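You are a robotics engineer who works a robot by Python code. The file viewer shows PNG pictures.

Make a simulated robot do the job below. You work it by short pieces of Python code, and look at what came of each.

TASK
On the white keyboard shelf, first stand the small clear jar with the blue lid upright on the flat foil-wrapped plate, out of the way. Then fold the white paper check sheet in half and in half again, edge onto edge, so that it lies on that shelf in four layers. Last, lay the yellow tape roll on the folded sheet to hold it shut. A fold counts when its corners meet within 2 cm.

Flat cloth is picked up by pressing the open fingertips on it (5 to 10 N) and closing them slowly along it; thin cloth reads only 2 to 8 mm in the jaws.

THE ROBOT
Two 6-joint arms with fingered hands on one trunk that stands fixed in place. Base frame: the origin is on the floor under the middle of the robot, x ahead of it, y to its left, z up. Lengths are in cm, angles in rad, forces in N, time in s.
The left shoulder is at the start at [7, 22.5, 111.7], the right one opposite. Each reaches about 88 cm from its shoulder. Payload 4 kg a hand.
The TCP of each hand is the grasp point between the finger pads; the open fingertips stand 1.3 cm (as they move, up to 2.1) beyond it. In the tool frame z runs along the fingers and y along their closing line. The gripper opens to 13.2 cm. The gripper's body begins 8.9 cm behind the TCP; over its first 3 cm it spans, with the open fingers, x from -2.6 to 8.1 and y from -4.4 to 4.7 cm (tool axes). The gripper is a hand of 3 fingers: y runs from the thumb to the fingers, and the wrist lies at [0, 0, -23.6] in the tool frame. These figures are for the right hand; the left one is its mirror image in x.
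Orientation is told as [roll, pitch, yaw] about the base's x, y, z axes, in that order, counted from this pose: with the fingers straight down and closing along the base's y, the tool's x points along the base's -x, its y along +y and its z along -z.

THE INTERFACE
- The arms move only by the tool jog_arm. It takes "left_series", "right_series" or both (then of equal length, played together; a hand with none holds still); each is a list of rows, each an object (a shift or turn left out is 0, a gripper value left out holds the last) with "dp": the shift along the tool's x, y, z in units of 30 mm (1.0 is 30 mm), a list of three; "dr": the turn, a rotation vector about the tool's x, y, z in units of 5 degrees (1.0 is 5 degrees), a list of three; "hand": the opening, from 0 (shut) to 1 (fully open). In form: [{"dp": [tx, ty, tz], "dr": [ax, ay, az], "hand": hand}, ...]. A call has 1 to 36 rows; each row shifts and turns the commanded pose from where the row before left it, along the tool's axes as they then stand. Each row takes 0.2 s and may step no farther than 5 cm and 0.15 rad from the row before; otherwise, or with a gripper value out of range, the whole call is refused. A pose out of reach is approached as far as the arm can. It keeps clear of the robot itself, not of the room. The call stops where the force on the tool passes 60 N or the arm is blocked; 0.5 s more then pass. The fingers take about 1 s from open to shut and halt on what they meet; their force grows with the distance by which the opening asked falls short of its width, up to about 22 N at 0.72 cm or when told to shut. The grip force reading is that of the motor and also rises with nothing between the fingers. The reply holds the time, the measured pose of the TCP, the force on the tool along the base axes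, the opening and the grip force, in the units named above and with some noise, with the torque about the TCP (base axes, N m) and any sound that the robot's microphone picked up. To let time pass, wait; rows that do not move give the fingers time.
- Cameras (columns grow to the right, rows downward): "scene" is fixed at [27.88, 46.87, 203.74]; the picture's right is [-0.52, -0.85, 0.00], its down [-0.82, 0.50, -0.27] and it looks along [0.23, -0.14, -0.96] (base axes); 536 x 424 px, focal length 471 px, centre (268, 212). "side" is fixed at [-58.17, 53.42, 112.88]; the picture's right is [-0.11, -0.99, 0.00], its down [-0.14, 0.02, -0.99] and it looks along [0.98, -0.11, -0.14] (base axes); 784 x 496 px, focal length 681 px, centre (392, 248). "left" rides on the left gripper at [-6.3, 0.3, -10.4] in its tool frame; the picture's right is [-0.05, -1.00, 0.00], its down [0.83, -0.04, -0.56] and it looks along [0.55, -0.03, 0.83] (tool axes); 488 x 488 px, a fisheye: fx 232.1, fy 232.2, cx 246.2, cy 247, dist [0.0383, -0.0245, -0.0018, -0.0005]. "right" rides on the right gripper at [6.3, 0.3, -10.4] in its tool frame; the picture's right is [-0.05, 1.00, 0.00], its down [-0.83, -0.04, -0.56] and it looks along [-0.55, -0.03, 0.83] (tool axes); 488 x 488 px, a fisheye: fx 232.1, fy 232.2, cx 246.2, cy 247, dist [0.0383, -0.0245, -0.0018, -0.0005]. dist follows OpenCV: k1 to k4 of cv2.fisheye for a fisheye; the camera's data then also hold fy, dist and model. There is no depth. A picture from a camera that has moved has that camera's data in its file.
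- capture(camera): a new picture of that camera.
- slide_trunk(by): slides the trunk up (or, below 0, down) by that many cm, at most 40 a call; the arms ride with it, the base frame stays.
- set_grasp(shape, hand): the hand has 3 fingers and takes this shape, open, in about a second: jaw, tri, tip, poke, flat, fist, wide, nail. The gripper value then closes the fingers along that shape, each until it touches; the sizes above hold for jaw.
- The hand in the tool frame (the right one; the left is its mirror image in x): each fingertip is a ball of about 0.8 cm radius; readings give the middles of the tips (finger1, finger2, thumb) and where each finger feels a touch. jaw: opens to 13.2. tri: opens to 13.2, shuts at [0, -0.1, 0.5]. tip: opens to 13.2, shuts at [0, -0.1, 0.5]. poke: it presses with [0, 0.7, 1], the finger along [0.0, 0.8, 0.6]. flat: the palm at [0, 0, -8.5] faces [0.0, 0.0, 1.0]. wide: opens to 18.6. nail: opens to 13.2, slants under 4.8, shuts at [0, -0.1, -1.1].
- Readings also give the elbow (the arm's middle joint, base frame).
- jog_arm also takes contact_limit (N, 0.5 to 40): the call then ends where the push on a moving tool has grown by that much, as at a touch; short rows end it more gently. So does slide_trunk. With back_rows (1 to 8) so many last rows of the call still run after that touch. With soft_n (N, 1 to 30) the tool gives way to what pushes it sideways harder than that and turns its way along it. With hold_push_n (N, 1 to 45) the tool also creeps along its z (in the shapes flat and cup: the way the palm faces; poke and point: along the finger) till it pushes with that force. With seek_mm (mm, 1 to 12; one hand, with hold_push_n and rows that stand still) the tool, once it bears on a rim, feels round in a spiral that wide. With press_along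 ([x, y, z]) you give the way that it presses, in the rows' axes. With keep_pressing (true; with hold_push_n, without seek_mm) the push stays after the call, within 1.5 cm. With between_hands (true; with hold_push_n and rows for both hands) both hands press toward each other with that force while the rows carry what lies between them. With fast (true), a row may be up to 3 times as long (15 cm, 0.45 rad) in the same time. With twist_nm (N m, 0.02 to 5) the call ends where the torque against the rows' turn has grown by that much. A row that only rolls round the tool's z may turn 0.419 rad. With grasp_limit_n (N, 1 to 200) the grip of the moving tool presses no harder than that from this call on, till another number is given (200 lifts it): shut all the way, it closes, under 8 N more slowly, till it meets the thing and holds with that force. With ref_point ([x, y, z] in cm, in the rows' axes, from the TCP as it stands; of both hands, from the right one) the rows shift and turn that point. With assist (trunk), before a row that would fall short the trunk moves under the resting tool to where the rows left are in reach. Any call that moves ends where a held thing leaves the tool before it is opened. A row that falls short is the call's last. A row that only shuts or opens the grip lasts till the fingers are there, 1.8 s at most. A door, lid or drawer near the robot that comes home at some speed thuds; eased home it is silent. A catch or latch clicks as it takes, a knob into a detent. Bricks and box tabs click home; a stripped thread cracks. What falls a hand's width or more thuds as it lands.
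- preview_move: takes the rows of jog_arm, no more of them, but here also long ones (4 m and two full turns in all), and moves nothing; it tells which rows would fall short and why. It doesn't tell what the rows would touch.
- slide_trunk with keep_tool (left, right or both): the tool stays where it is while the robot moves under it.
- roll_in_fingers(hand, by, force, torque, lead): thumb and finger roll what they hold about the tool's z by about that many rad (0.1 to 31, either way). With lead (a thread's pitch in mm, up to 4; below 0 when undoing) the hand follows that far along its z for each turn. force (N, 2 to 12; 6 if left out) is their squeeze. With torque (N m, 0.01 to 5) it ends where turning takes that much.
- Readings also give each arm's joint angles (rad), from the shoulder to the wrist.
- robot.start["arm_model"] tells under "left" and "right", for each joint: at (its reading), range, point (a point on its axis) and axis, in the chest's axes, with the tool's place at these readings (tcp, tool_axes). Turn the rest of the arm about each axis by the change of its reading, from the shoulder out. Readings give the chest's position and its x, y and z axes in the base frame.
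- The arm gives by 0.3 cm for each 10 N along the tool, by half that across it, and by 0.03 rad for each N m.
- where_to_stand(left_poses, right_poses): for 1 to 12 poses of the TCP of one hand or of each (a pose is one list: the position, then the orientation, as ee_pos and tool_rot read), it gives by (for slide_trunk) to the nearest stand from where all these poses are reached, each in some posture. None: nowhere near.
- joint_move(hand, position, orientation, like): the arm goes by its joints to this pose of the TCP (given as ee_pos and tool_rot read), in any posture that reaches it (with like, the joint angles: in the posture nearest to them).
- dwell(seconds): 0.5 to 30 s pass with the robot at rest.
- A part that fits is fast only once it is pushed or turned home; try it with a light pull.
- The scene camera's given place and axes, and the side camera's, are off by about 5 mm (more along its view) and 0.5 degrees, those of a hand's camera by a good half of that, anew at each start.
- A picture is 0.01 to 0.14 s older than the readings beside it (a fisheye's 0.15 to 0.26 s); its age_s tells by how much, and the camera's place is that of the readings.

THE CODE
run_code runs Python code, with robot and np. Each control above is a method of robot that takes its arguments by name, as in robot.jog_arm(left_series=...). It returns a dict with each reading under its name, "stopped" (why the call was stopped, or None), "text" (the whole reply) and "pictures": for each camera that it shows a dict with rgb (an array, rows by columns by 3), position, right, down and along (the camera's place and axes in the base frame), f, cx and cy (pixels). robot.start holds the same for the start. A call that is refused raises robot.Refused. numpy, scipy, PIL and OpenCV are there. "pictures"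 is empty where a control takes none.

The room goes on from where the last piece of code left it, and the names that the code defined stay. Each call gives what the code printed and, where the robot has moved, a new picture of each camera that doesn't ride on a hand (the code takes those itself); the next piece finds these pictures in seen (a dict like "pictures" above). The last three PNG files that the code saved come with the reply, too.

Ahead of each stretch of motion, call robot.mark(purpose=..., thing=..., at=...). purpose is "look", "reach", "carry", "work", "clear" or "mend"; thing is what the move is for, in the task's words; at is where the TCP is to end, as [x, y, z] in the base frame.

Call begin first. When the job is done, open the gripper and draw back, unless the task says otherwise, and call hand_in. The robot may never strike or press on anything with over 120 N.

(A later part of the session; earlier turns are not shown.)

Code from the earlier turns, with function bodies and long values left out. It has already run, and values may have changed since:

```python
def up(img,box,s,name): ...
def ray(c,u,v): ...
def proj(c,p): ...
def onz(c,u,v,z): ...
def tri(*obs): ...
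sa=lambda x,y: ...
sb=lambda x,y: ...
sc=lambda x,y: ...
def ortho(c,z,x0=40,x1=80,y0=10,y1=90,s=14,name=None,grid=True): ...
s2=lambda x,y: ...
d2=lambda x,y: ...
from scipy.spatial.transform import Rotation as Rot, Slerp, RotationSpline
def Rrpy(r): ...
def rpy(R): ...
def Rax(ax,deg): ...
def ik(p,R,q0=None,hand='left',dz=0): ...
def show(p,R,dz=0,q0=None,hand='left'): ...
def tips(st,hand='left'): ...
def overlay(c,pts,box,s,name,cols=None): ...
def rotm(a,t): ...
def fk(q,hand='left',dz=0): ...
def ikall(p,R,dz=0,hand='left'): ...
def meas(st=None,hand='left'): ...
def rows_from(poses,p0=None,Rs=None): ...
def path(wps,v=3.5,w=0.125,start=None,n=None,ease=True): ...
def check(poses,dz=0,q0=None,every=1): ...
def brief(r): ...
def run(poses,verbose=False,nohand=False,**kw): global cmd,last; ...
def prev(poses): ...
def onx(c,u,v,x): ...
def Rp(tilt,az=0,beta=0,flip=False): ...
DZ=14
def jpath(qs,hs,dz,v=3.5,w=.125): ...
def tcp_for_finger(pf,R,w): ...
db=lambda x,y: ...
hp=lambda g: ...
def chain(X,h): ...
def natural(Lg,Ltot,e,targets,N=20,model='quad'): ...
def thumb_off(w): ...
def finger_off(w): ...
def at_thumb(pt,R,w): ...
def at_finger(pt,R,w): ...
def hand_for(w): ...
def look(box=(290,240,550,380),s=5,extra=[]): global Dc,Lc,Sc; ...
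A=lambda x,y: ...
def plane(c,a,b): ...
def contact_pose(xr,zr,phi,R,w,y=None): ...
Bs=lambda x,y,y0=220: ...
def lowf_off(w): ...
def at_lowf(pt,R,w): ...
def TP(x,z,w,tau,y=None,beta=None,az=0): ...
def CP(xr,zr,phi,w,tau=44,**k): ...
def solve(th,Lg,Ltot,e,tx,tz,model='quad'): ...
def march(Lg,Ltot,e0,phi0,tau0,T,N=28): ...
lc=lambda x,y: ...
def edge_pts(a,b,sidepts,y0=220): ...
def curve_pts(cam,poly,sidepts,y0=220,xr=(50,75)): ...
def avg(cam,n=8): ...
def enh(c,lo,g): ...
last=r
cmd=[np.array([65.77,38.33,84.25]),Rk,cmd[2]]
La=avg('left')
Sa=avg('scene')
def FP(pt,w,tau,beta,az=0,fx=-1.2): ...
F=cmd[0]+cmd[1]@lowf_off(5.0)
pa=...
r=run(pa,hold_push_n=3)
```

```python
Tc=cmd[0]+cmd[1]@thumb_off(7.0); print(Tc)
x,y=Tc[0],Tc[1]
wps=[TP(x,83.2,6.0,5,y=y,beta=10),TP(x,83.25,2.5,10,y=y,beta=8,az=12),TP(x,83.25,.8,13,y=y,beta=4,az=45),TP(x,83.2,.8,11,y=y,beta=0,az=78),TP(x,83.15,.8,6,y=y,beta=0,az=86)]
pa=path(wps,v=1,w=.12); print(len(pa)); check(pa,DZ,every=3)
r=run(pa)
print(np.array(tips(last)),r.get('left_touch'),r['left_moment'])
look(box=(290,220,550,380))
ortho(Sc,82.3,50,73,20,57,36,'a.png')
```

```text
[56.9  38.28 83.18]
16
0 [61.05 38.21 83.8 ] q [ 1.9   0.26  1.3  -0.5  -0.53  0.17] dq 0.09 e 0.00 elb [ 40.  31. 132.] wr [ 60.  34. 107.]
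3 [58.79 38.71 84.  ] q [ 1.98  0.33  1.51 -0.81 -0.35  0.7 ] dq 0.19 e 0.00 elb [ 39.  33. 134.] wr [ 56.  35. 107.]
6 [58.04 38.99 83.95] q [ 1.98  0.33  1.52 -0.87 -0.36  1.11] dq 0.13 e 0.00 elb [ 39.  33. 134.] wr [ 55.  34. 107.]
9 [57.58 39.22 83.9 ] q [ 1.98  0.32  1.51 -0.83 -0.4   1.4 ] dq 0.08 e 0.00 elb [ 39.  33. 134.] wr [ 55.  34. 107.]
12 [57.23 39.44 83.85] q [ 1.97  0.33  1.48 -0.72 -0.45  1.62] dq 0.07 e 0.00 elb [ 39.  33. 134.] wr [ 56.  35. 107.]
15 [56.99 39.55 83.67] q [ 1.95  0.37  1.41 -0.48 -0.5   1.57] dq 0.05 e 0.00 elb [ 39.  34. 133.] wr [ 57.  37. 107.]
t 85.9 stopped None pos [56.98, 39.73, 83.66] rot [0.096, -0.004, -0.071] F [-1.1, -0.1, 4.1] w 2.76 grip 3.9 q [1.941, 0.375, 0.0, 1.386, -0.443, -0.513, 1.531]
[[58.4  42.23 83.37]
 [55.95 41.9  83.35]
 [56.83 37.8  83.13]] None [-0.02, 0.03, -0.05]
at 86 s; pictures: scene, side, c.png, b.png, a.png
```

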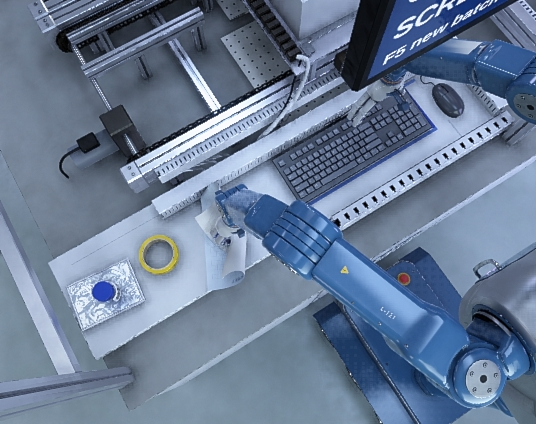

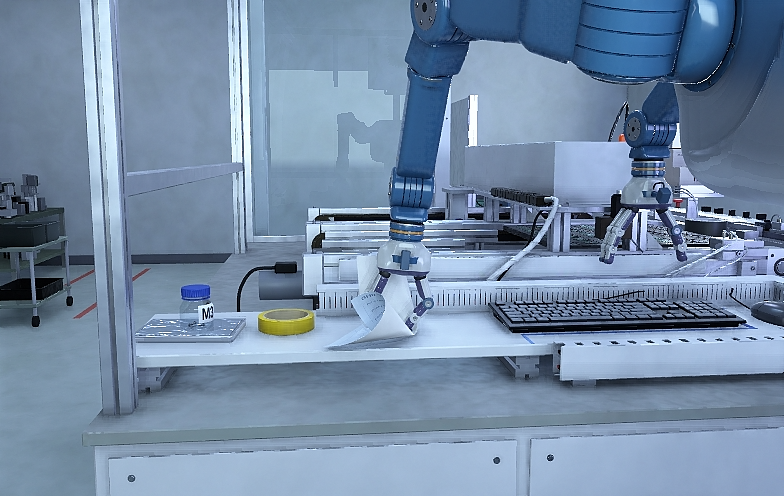

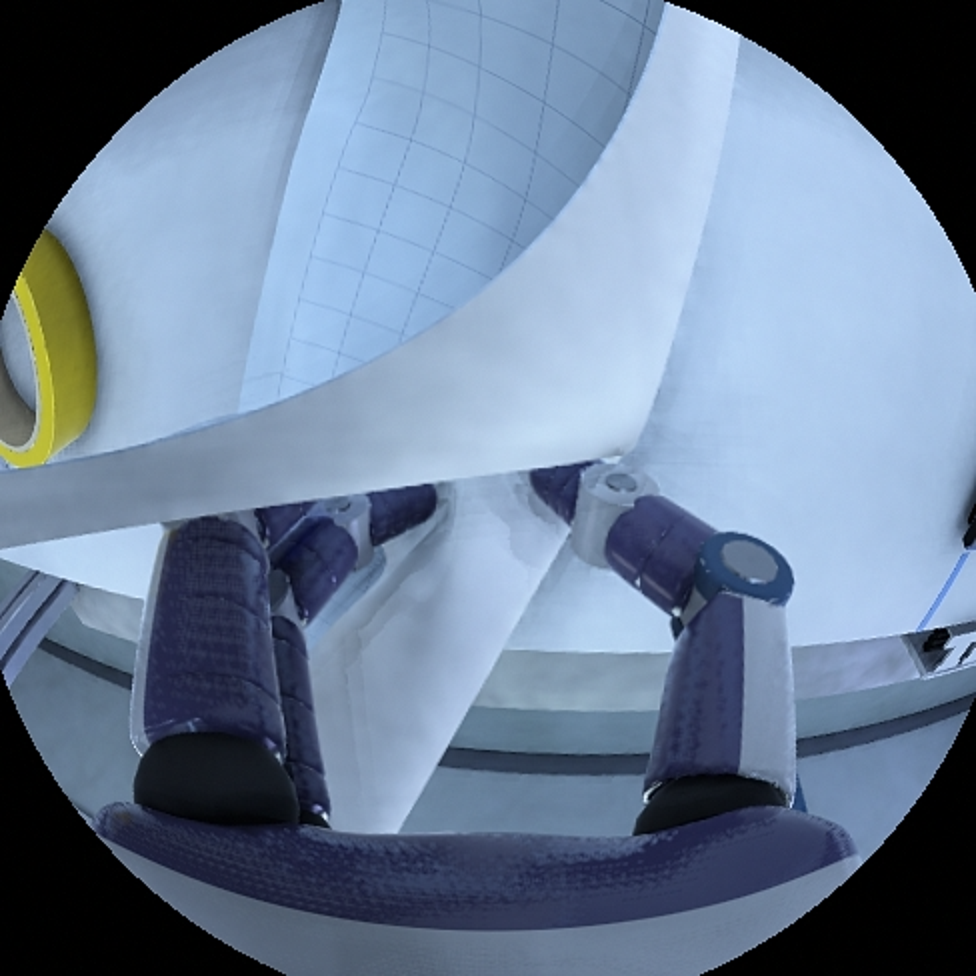

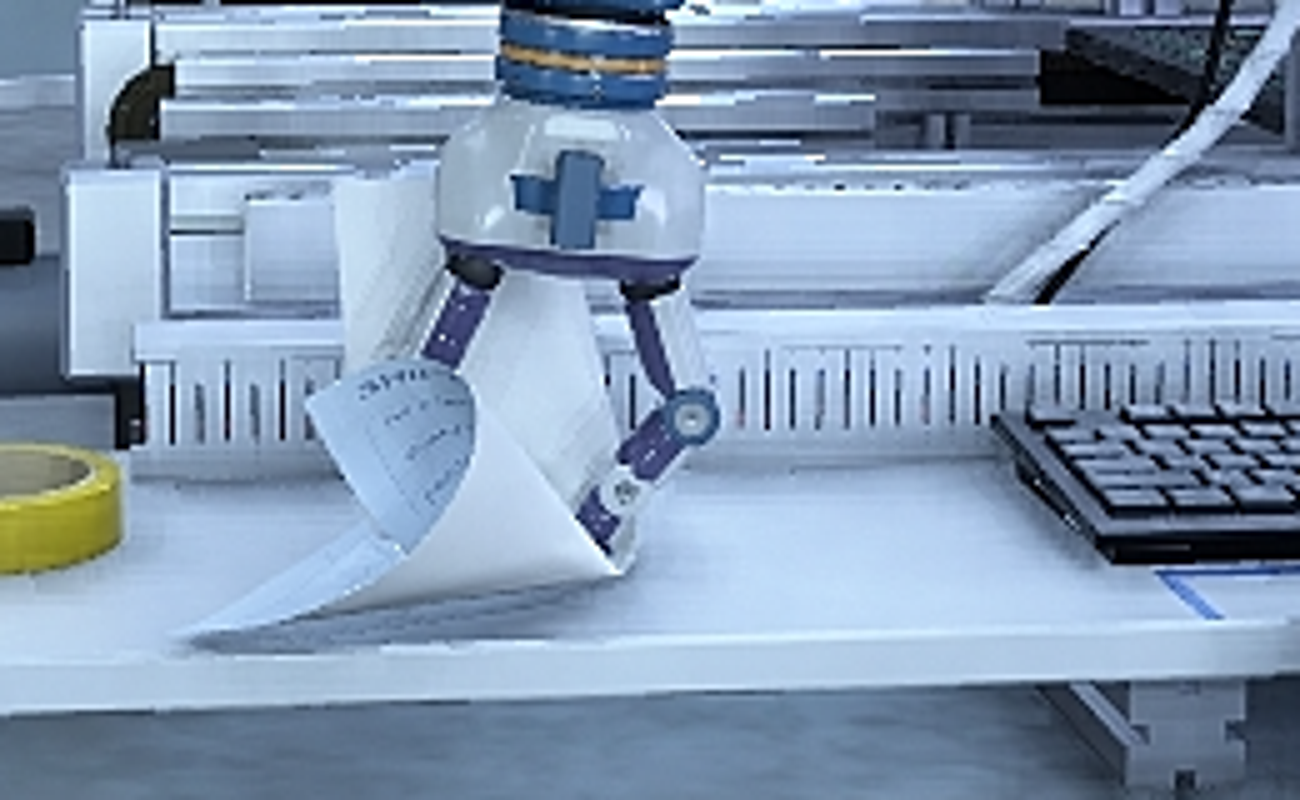

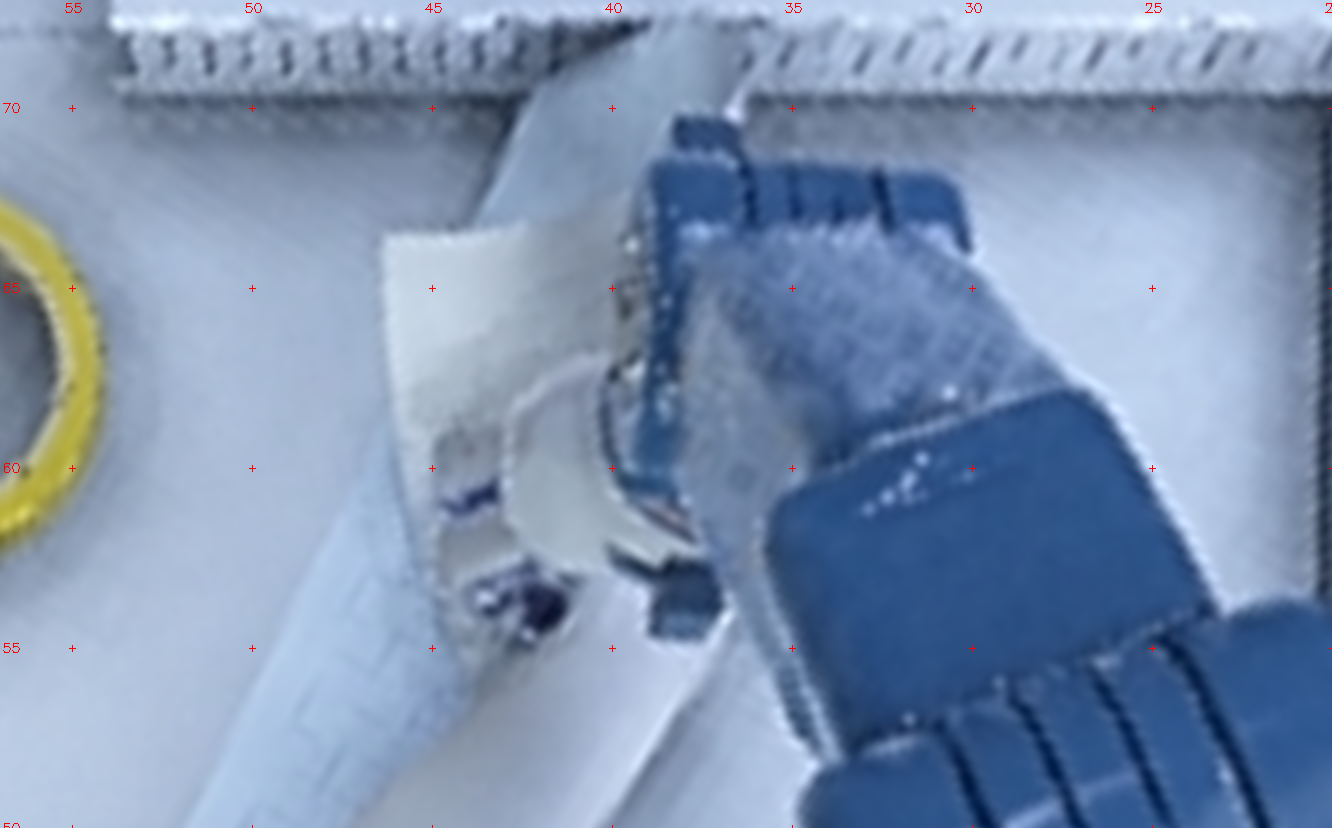

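```python
La=avg('left',4); Sa=avg('scene',4)
ortho(Sa,82.1,40,76,25,60,28,'a.png')
ortho(La,82.1,46,74,28,54,34,'b.png')
print('near corner',tri(A(386,757),Bs(174,638)))
overlay(Sa,[],(170,160,290,310),7,'c.png')
print(last['left_fingertips'])
```

```text
near corner (array([47.63, 52.65, 82.32]), [0.49, 0.49])
[[-1.24, 2.55, 0.54], [1.18, 2.05, 0.5], [0.01, -1.98, 0.34]]
at 87 s; pictures: a.png, b.png, c.png
```

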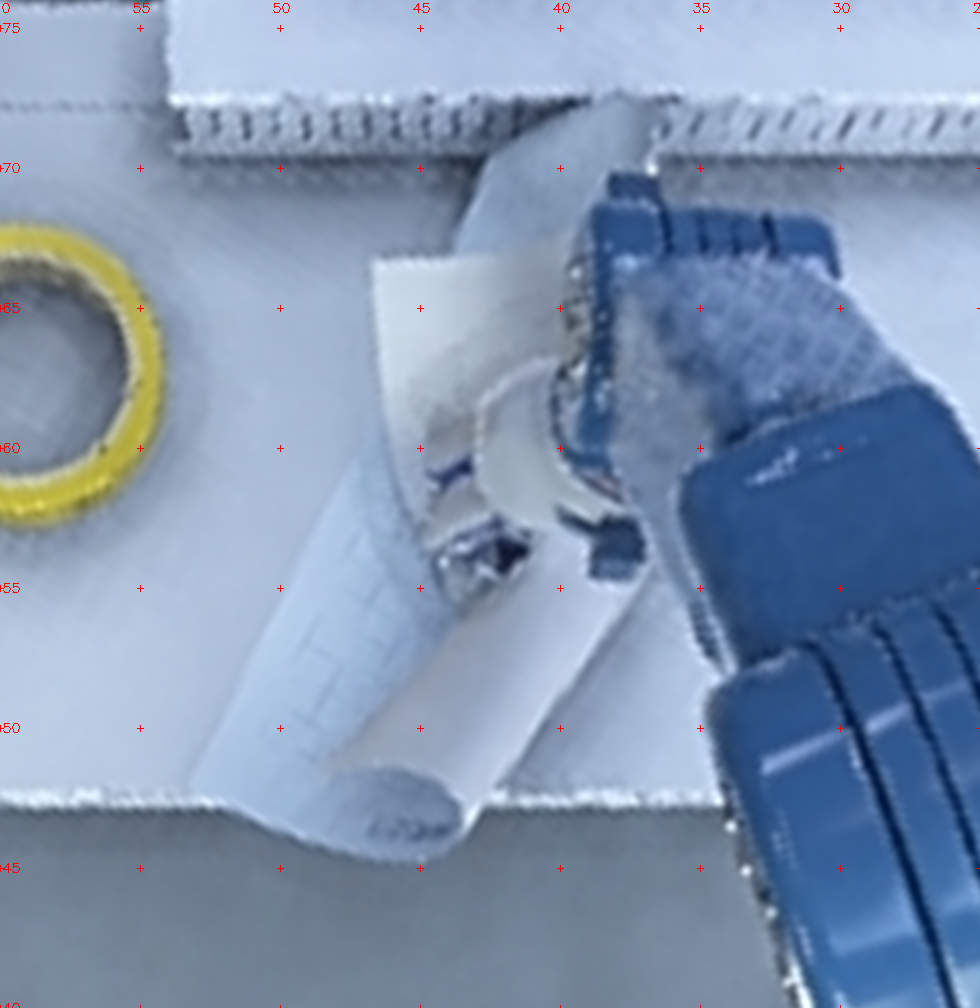

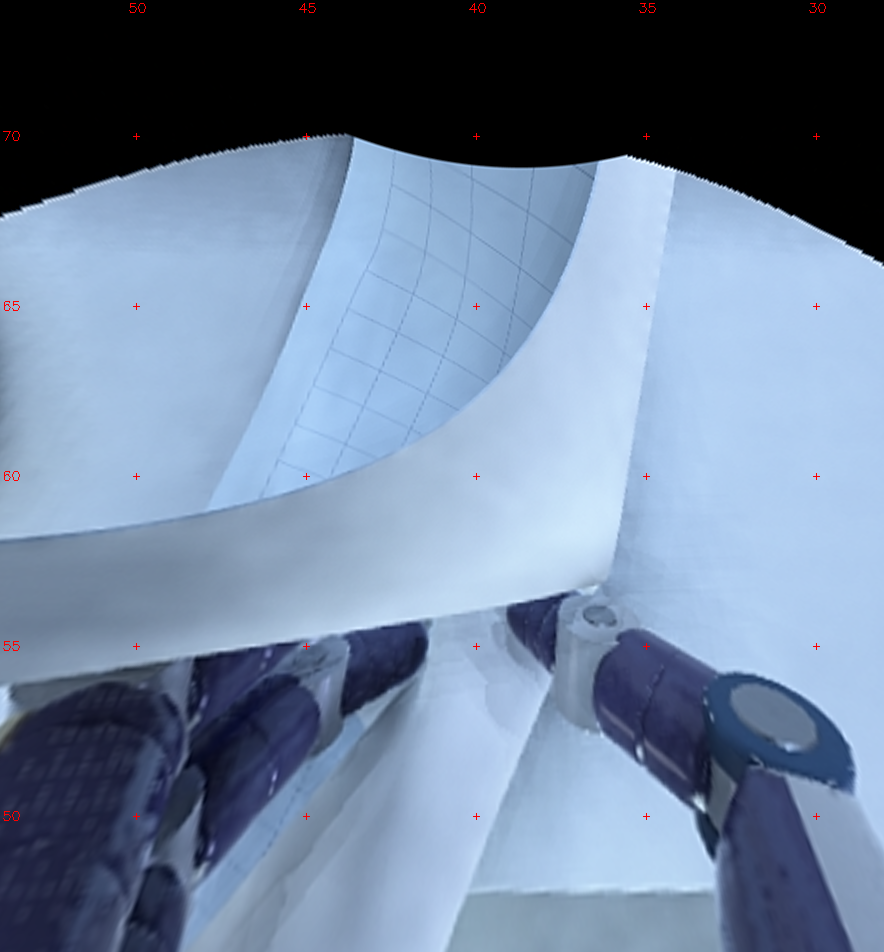

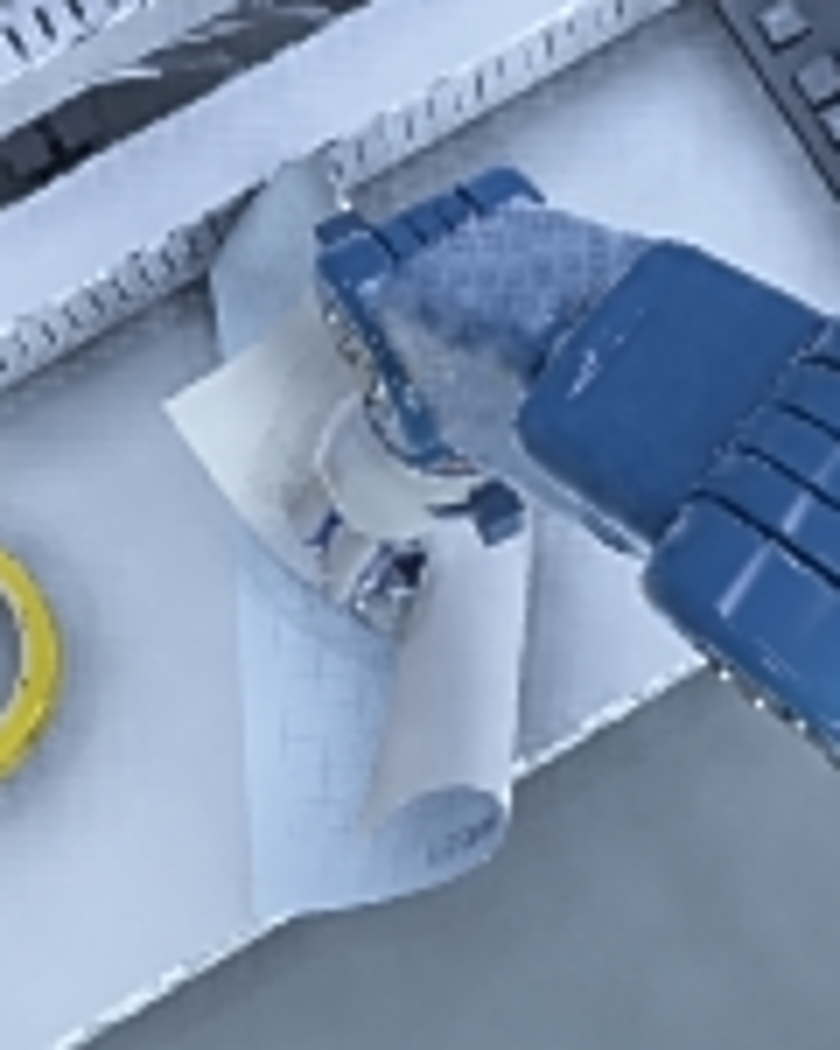

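```python
import inspect
look()
print(last['text'] if 'text' in last else last)
```

```text
time: 85.9
left_ee_pos: [56.98, 39.73, 83.66]
left_tool_rot: [0.096, -0.004, -0.071]
left_force: [-1.1, -0.1, 4.1]
left_moment: [-0.02, 0.03, -0.05]
left_gripper_width: 2.76
left_grasp_force: 3.9
left_shape: jaw
left_fingertips: [[-1.24, 2.55, 0.54], [1.18, 2.05, 0.5], [0.01, -1.98, 0.34]]
left_joint angles: [1.941, 0.375, 0.0, 1.386, -0.443, -0.513, 1.531]
left_elbow: [35.99, 34.52, 133.83]
right_ee_pos: [64.15, -8.24, 93.86]
right_tool_rot: [-0.006, -0.001, -0.013]
right_force: [0.1, -0.3, -0.2]
right_moment: [0.02, 0.0, 0.01]
right_gripper_width: 13.2
right_grasp_force: 0.0
right_shape: jaw
right_fingertips: [[1.19, 7.37, 0.55], [-1.25, 7.39, 0.52], [-0.05, -7.51, 0.43]]
right_joint angles: [2.025, -0.302, 0.0, 1.131, 0.155, -0.867, -1.384]
right_elbow: [36.02, -12.98, 136.62]
left joints allow a turn about the tool's z of: [4.363, -1.396]
trunk travel left (down, up): [-79.1, 4.9]
chest position: [2.34, 0.01, 125.63]
chest axes: [[0.9998, 0.0, -0.0187], [0.0, 1.0, 0.0003], [0.0187, -0.0003, 0.9998]]
at 87 s; pictures: c.png, b.png, a.png
```

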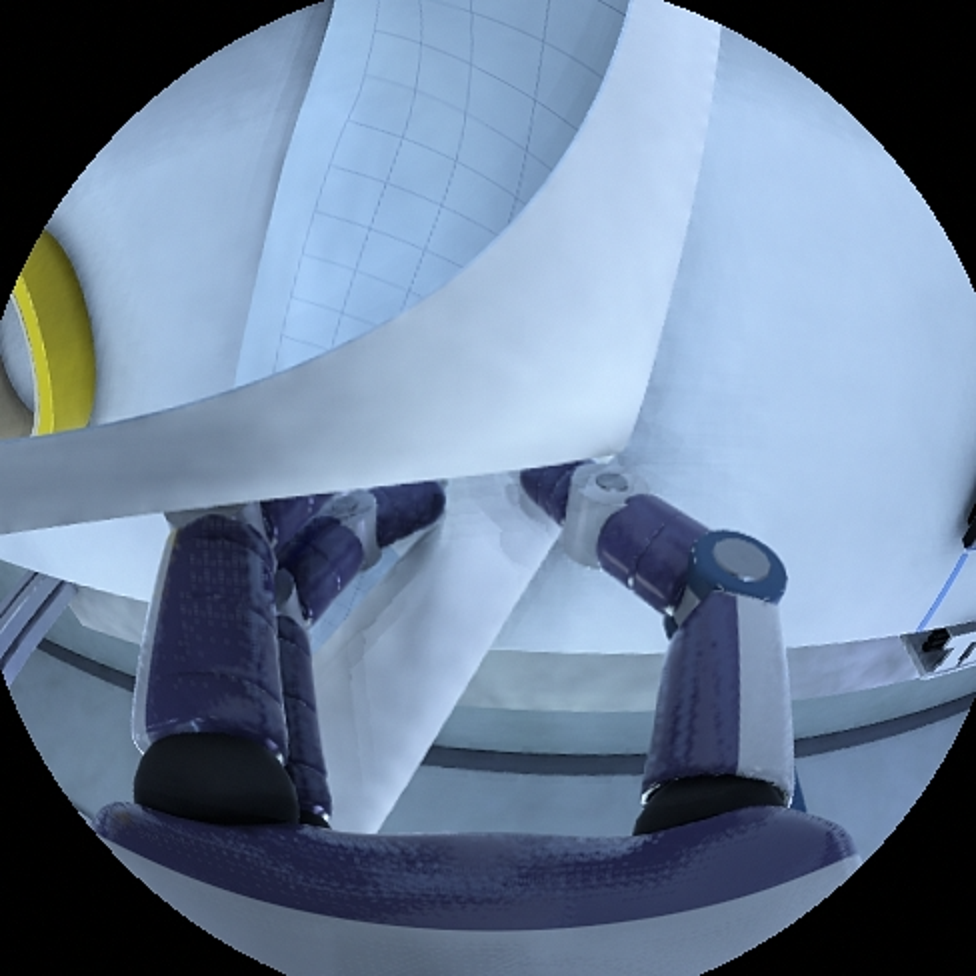

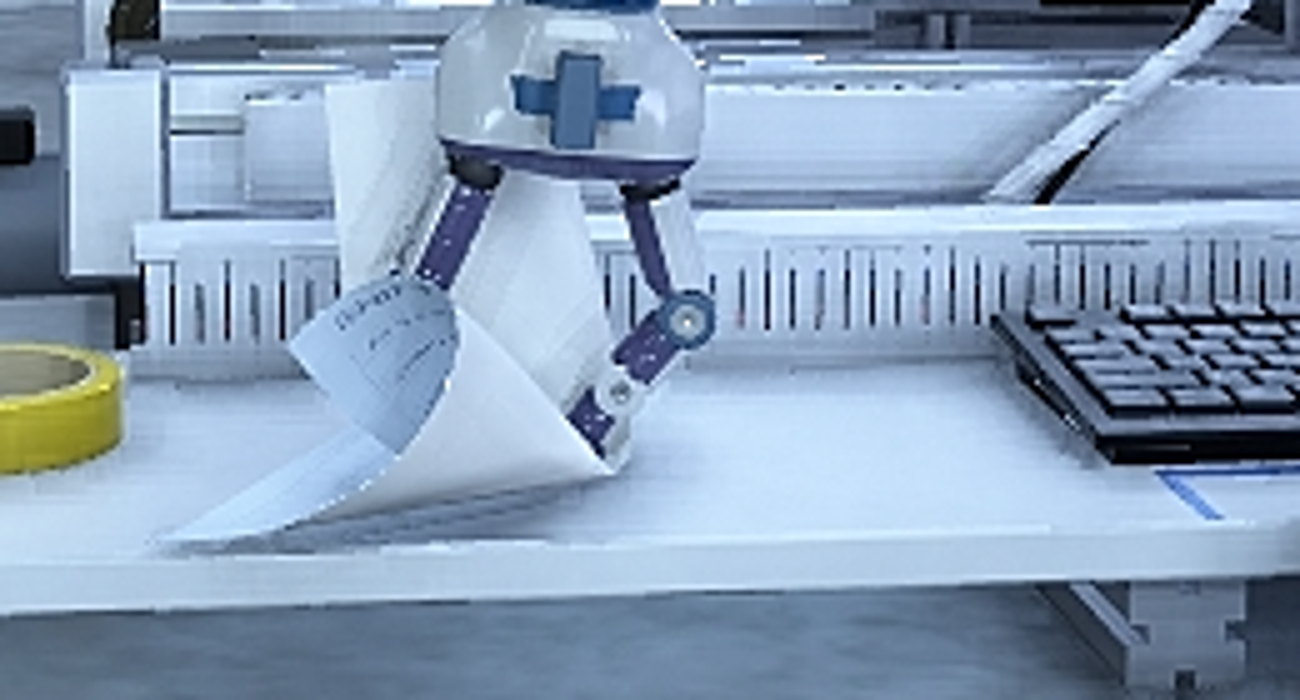

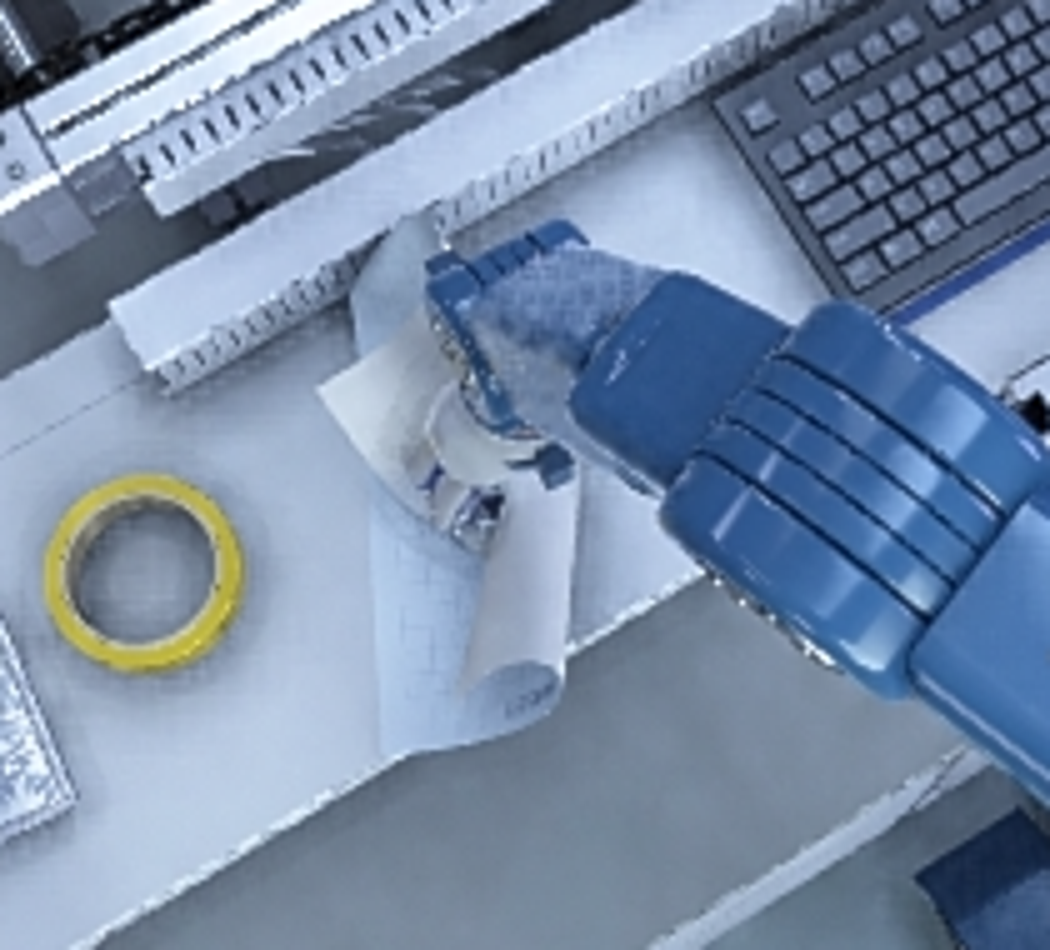

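```python
w=2.3
p0,R0=meas()
th0=tips(last)[2]; print('thumb',th0)
cmd=[p0.copy(),R0.copy(),hand_for(w)]
zt=83.08
wps=[]
for th,x,y in [(-28,54.2,37.3),(-36,52.5,36.9),(-46,52.5,36.6),(-57,53.5,36.5),(-68,55.1,36.6),(-79,57.3,36.9),(-90,59.9,37.2)]:
    wps.append(TP(x,zt,w,2.5,y=y,beta=0,az=86+(th+24)))
P=path(wps,v=1.2,w=0.085)
print(len(P)); check(P,DZ,every=4)
```

```text
thumb [56.7  37.87 82.95]
17
0 [56.52 39.68 83.63] q [ 1.96  0.39  1.43 -0.47 -0.49  1.54] dq 0.05 e 0.00 elb [ 39.  35. 134.] wr [ 56.  38. 107.]
4 [53.07 38.81 83.55] q [ 2.03  0.46  1.59 -0.58 -0.41  1.38] dq 0.06 e 0.00 elb [ 37.  37. 135.] wr [ 53.  38. 107.]
8 [54.64 38.15 83.55] q [ 2.01  0.42  1.54 -0.48 -0.42  0.98] dq 0.12 e 0.00 elb [ 38.  36. 135.] wr [ 54.  37. 107.]
12 [58.23 37.96 83.55] q [ 1.94  0.37  1.38 -0.29 -0.49  0.51] dq 0.12 e 0.00 elb [ 39.  34. 133.] wr [ 57.  37. 107.]
16 [61.83 37.9  83.55] q [ 1.86  0.33  1.19 -0.16 -0.6   0.16] dq 0.04 e 0.00 elb [ 40.  33. 131.] wr [ 61.  38. 107.]
at 87 s; pictures: none, as the robot has not moved
```

```python
R0=np.diag([-1.,1,-1])
def Rrpy(r): return Rot.from_euler('xyz',r).as_matrix()@np.diag([-1.,1,-1])
def rpy(R): return Rot.from_matrix(R@np.diag([-1.,1,-1])).as_euler('xyz')
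print(tips(last))
w=2.3
cmd=[*meas(),hand_for(w)]
zt=83.1
wps=[]
for th,x,y in [(-28,54.2,37.3),(-36,52.5,36.9),(-46,52.5,36.6),(-57,53.5,36.5),(-68,55.1,36.6),(-79,57.3,36.9),(-90,59.9,37.2)]:
    wps.append(TP(x,zt,w,2.5,y=y,beta=0,az=86+(th+24)))
P=path(wps,v=1.1,w=0.08)
print(len(P)); check(P,DZ,every=6)
robot.mark(purpose='mend',thing='white paper check sheet',at=[float(a) for a in P[-1][0]])
r=run(P,hold_push_n=4.5,grasp_limit_n=200)
print(r['text']); print(tips(last))
look((290,220,550,380))
```

```text
[array([58.4 , 42.23, 83.37]), array([55.95, 41.9 , 83.35]), array([56.83, 37.8 , 83.13])]
18
0 [56.56 39.68 83.64] q [ 1.96  0.39  1.43 -0.47 -0.49  1.54] dq 0.04 e 0.00 elb [ 39.  35. 134.] wr [ 56.  38. 107.]
6 [53.35 38.48 83.57] q [ 2.02  0.45  1.58 -0.56 -0.41  1.24] dq 0.08 e 0.00 elb [ 37.  36. 135.] wr [ 53.  38. 107.]
12 [57.47 37.97 83.57] q [ 1.96  0.38  1.42 -0.33 -0.47  0.59] dq 0.11 e 0.00 elb [ 39.  34. 133.] wr [ 57.  37. 107.]
17 [61.83 37.9  83.57] q [ 1.86  0.33  1.19 -0.16 -0.6   0.16] dq 0.03 e 0.00 elb [ 40.  33. 131.] wr [ 61.  38. 107.]
t 90.7 stopped None pos [61.87, 37.87, 83.52] rot [0.045, 0.005, -1.22] F [-0.8, -0.5, 1.6] w 2.4 grip 0.0 q [1.852, 0.321, 0.0, 1.171, -0.154, -0.607, 0.164]
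time: 90.7
left_ee_pos: [61.87, 37.87, 83.52]
left_tool_rot: [0.045, 0.005, -1.22]
left_force: [-0.8, -0.5, 1.6]
left_moment: [0.0, 0.0, 0.02]
left_gripper_width: 2.4
left_grasp_force: 0.0
left_shape: jaw
left_fingertips: [[-1.24, 1.97, 0.47], [1.23, 2.01, 0.51], [0.0, -2.09, 0.4]]
left_joint angles: [1.852, 0.321, 0.0, 1.171, -0.154, -0.607, 0.164]
left_elbow: [37.24, 32.64, 131.3]
right_ee_pos: [64.18, -8.22, 93.85]
right_tool_rot: [-0.008, -0.001, -0.013]
right_force: [0.5, 0.3, 0.3]
right_moment: [-0.04, -0.01, 0.02]
right_gripper_width: 13.2
right_grasp_force: 0.1
right_shape: jaw
right_fingertips: [[1.19, 7.37, 0.55], [-1.25, 7.39, 0.52], [-0.05, -7.51, 0.43]]
right_joint angles: [2.025, -0.302, 0.0, 1.131, 0.155, -0.866, -1.384]
right_elbow: [36.02, -12.98, 136.62]
left joints allow a turn about the tool's z of: [3.142, -2.793]
trunk travel left (down, up): [-79.1, 4.9]
chest position: [2.37, 0.03, 125.63]
chest axes: [[0.9998, 0.0, -0.019], [0.0, 1.0, 0.0001], [0.019, -0.0001, 0.9998]]
[array([64.16, 37.39, 83.13]), array([63.35, 39.72, 83.11]), array([59.93, 37.16, 83.03])]
at 91 s; pictures: scene, side, c.png, b.png, a.png
```

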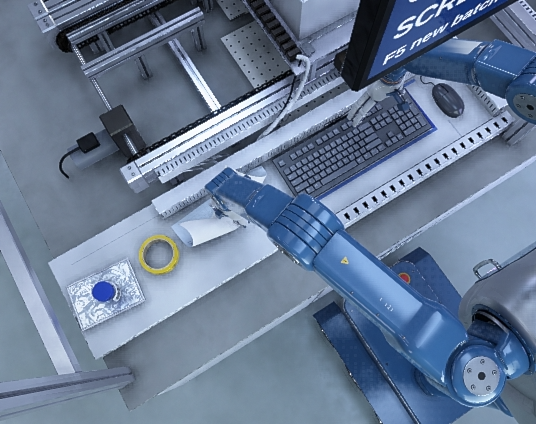

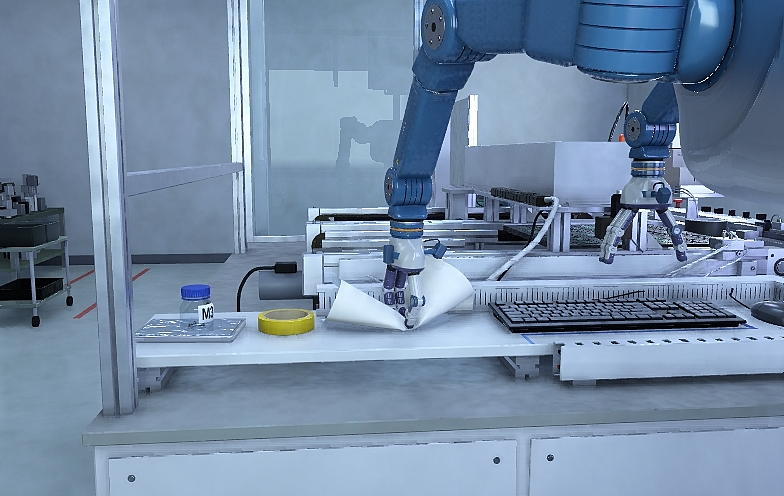

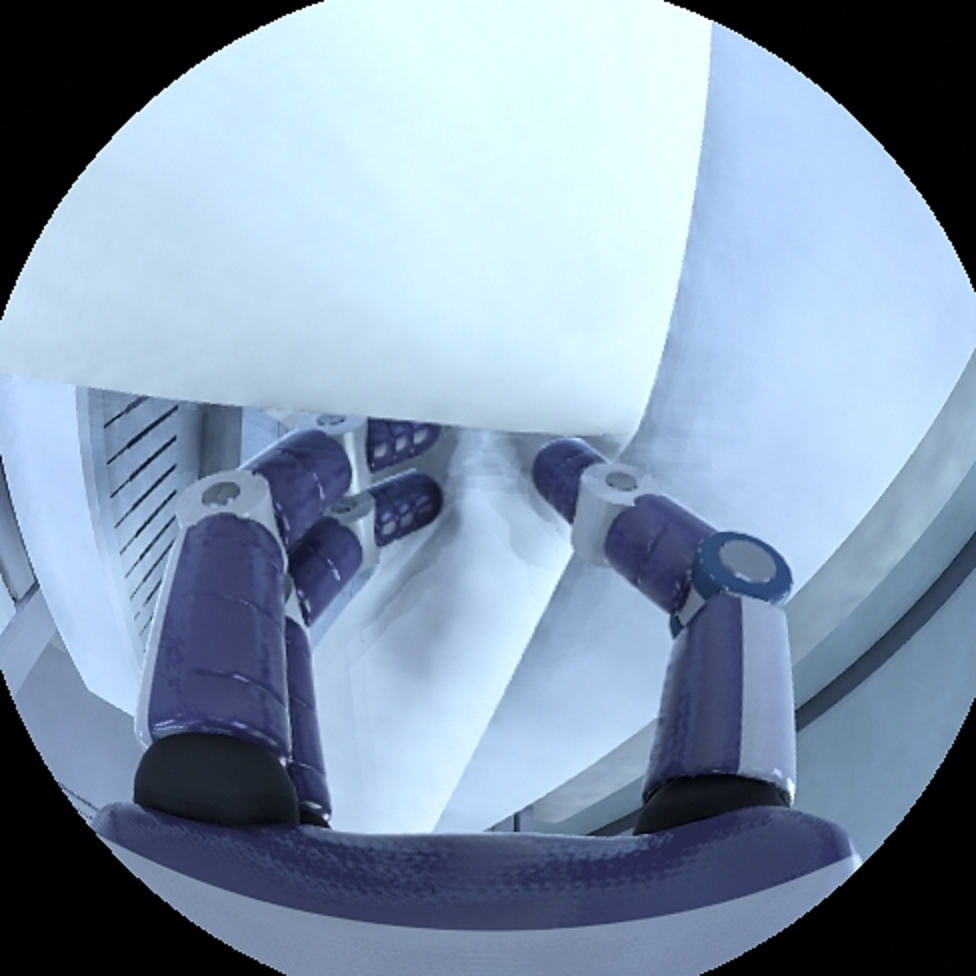

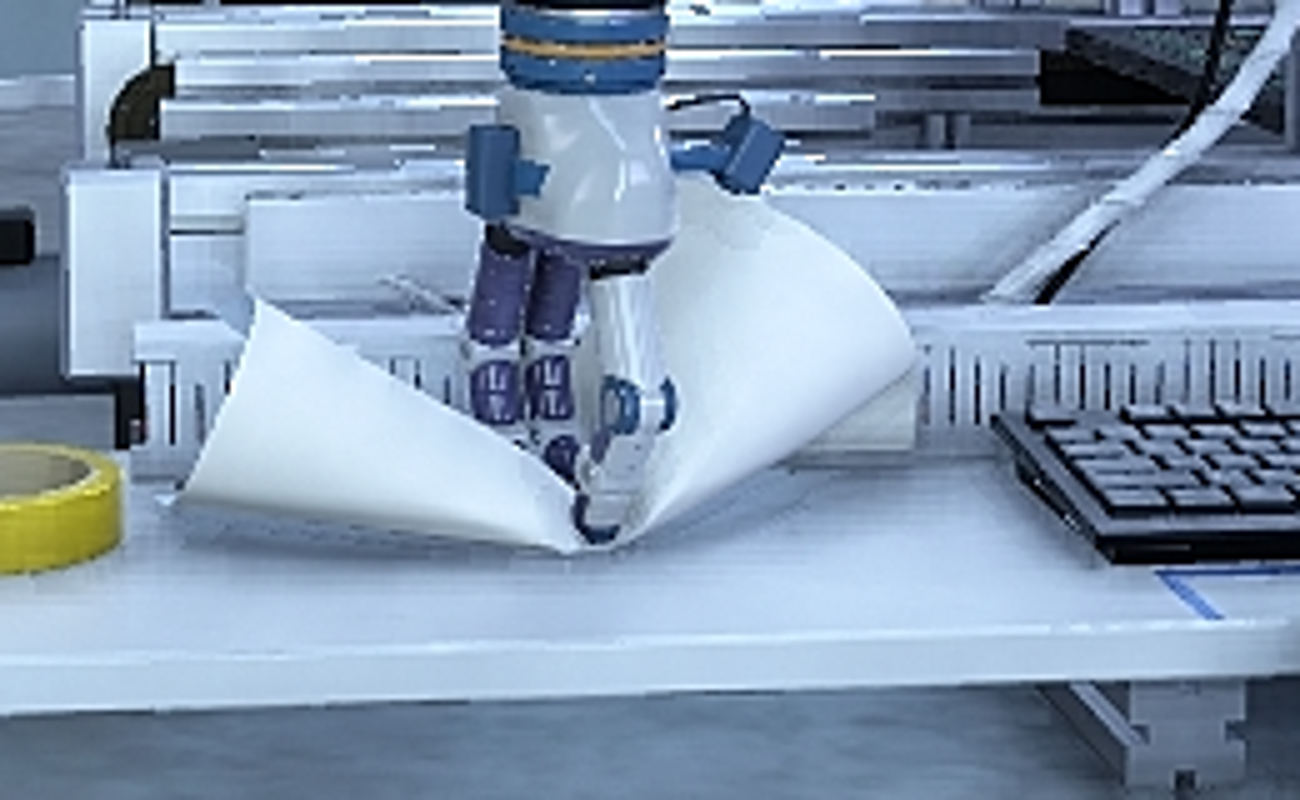

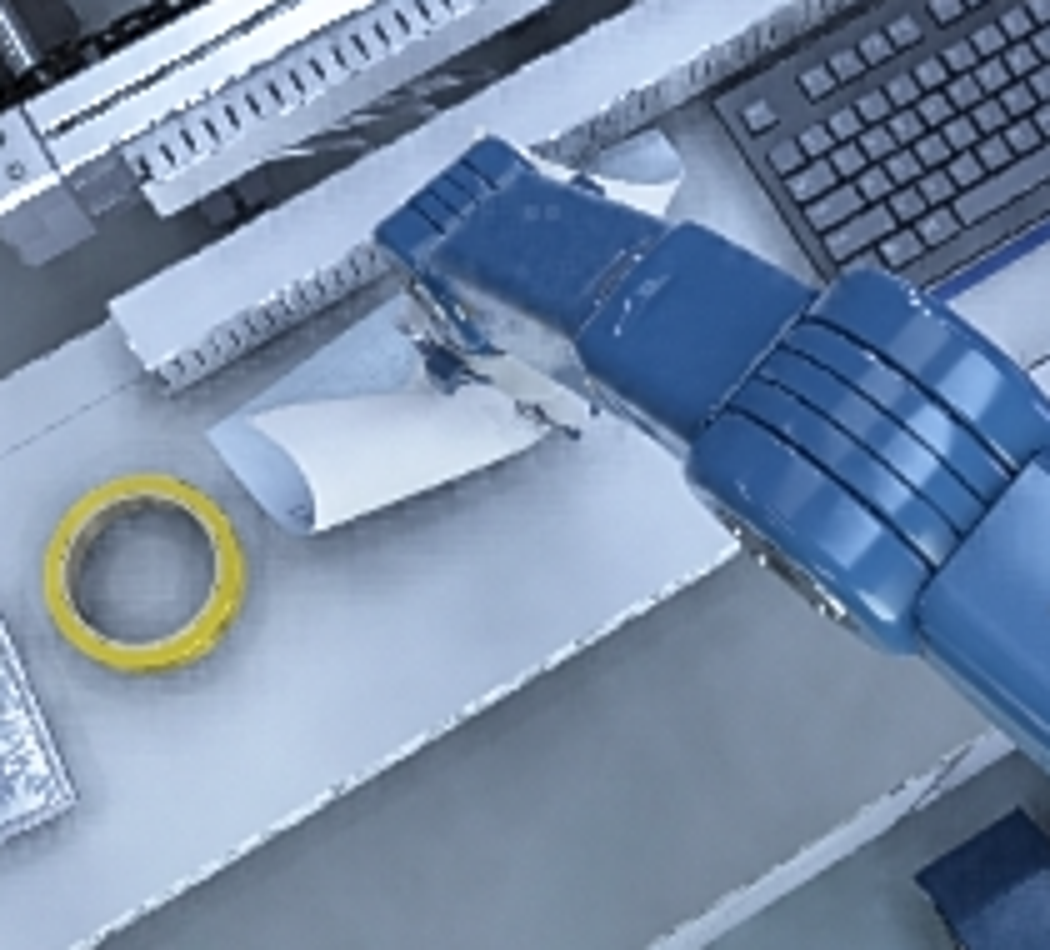

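```python
Sa=avg('scene',6); Da=avg('side',6)
ortho(Sa,82.1,46,78,15,66,22,'a.png')
overlay(Da,[],(315,240,495,345),8,'b.png')
for p in [(205,435),(660,130),(683,185),(310,530),(400,292),(240,412)]:
    print(p,onz(Sc,*A(*p),82.1) if False else None)
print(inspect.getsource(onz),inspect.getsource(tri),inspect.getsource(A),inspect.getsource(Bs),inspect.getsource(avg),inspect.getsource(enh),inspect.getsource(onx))
```

```text
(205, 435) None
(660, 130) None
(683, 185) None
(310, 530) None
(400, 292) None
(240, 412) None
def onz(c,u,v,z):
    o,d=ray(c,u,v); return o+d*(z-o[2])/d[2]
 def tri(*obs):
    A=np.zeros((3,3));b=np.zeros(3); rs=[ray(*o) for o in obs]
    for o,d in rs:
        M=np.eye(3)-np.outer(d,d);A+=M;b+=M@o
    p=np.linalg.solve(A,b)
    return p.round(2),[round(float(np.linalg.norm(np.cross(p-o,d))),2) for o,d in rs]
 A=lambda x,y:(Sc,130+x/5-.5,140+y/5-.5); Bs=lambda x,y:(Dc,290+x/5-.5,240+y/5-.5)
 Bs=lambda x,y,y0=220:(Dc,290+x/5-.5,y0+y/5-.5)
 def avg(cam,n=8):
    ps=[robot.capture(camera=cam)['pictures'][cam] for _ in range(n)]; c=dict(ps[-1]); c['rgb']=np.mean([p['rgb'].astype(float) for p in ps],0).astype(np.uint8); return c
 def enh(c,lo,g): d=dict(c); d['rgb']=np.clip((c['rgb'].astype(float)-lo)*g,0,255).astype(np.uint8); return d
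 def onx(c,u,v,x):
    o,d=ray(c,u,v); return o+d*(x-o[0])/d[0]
at 91 s; pictures: a.png, b.png
```

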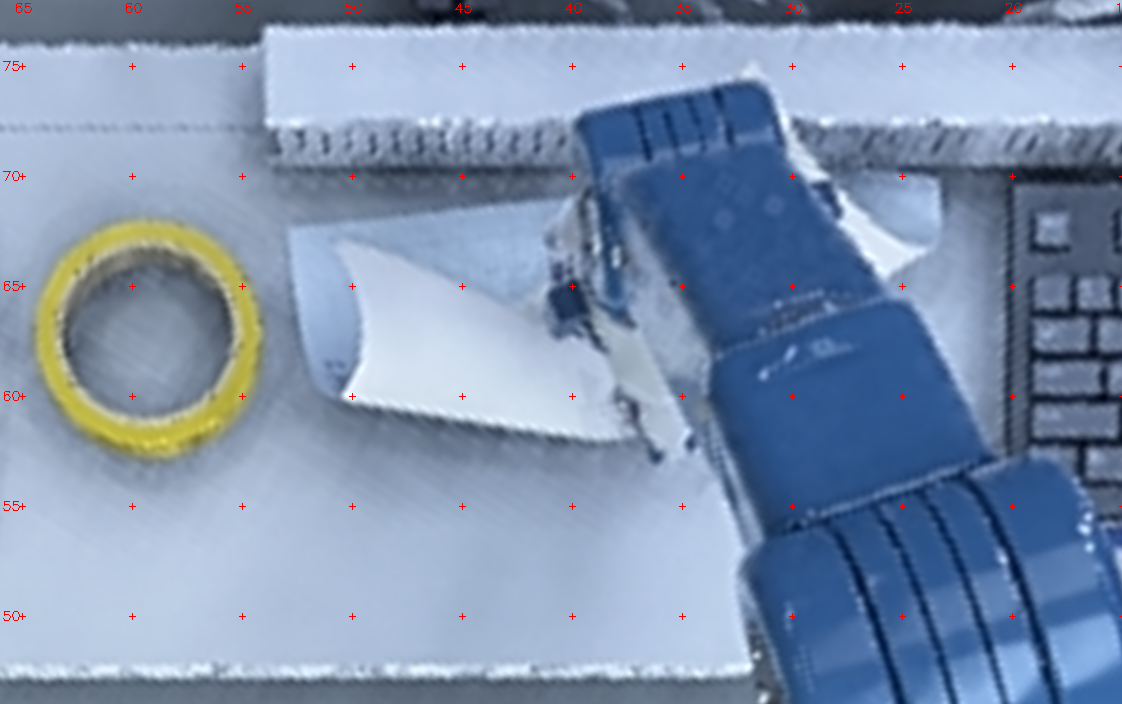

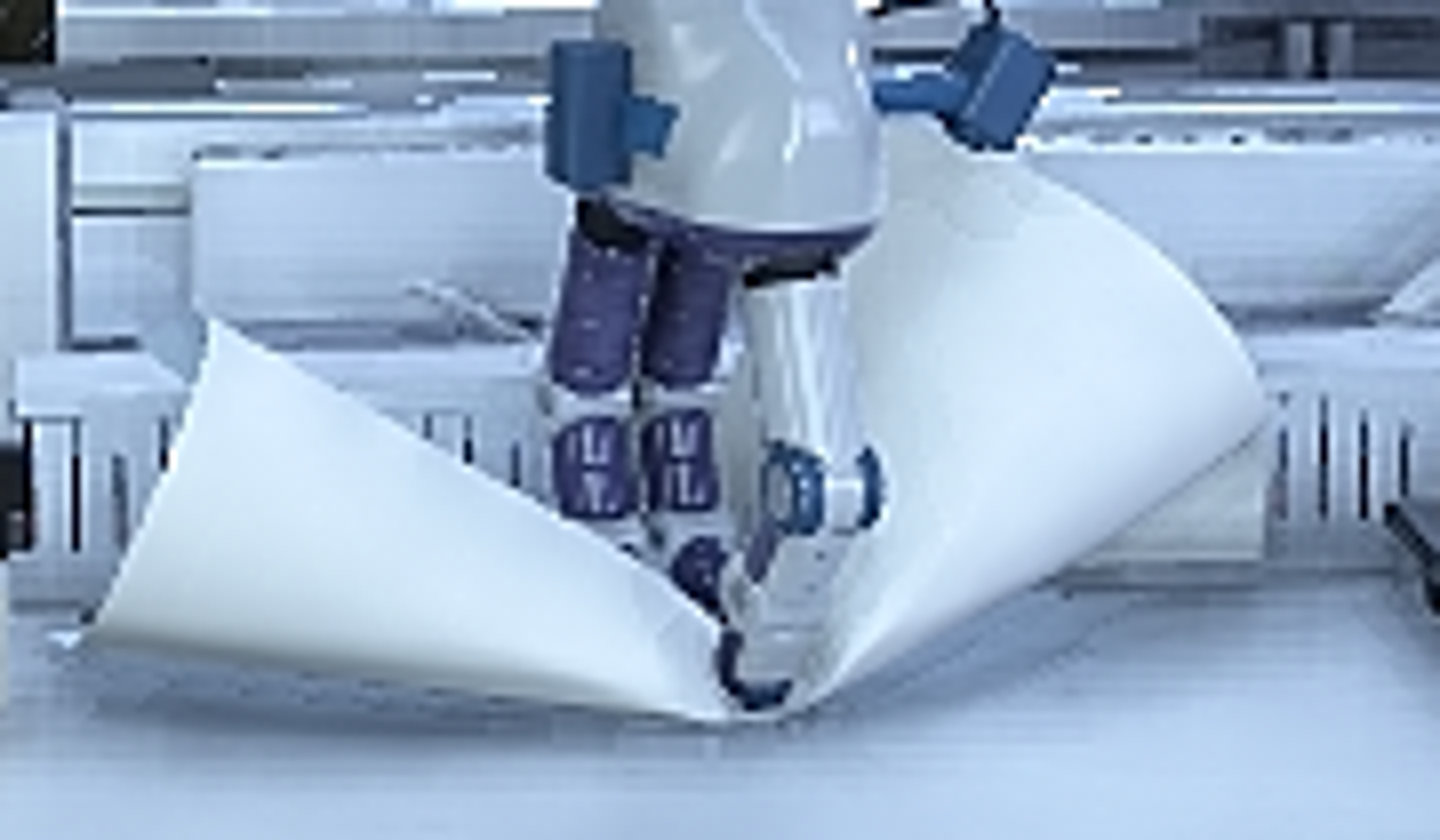

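```python
cmd[1]=Rp(2.5,20,0)
P=path([TP(60.0,83.02,w,2.5,y=37.25,beta=0,az=16.5),TP(60.65,83.02,w,2.5,y=37.3,beta=0,az=14)],v=.5,w=0.04,n=4,ease=False)
robot.mark(purpose='mend',thing='white paper check sheet',at=[float(a) for a in P[-1][0]])
r=run(P,hold_push_n=4.5)
print(tips(last),r['left_moment'])
look((290,220,550,380))
Sa=avg('scene',6); Da=avg('side',6)
ortho(Sa,82.1,46,78,15,66,22,'a.png')
overlay(Da,[],(315,240,495,345),8,'b.png')
```

```text
t 92.2 stopped None pos [62.67, 37.83, 83.61] rot [0.045, 0.005, -1.325] F [-0.5, 0.1, 4.3] w 2.25 grip 0.1 q [1.829, 0.312, 0.0, 1.121, -0.127, -0.635, 0.042]
[array([64.89, 37.13, 83.29]), array([64.34, 39.46, 83.19]), array([60.79, 37.33, 83.08])] [0.01, 0.06, 0.01]
at 92 s; pictures: scene, side, c.png, a.png, b.png
```

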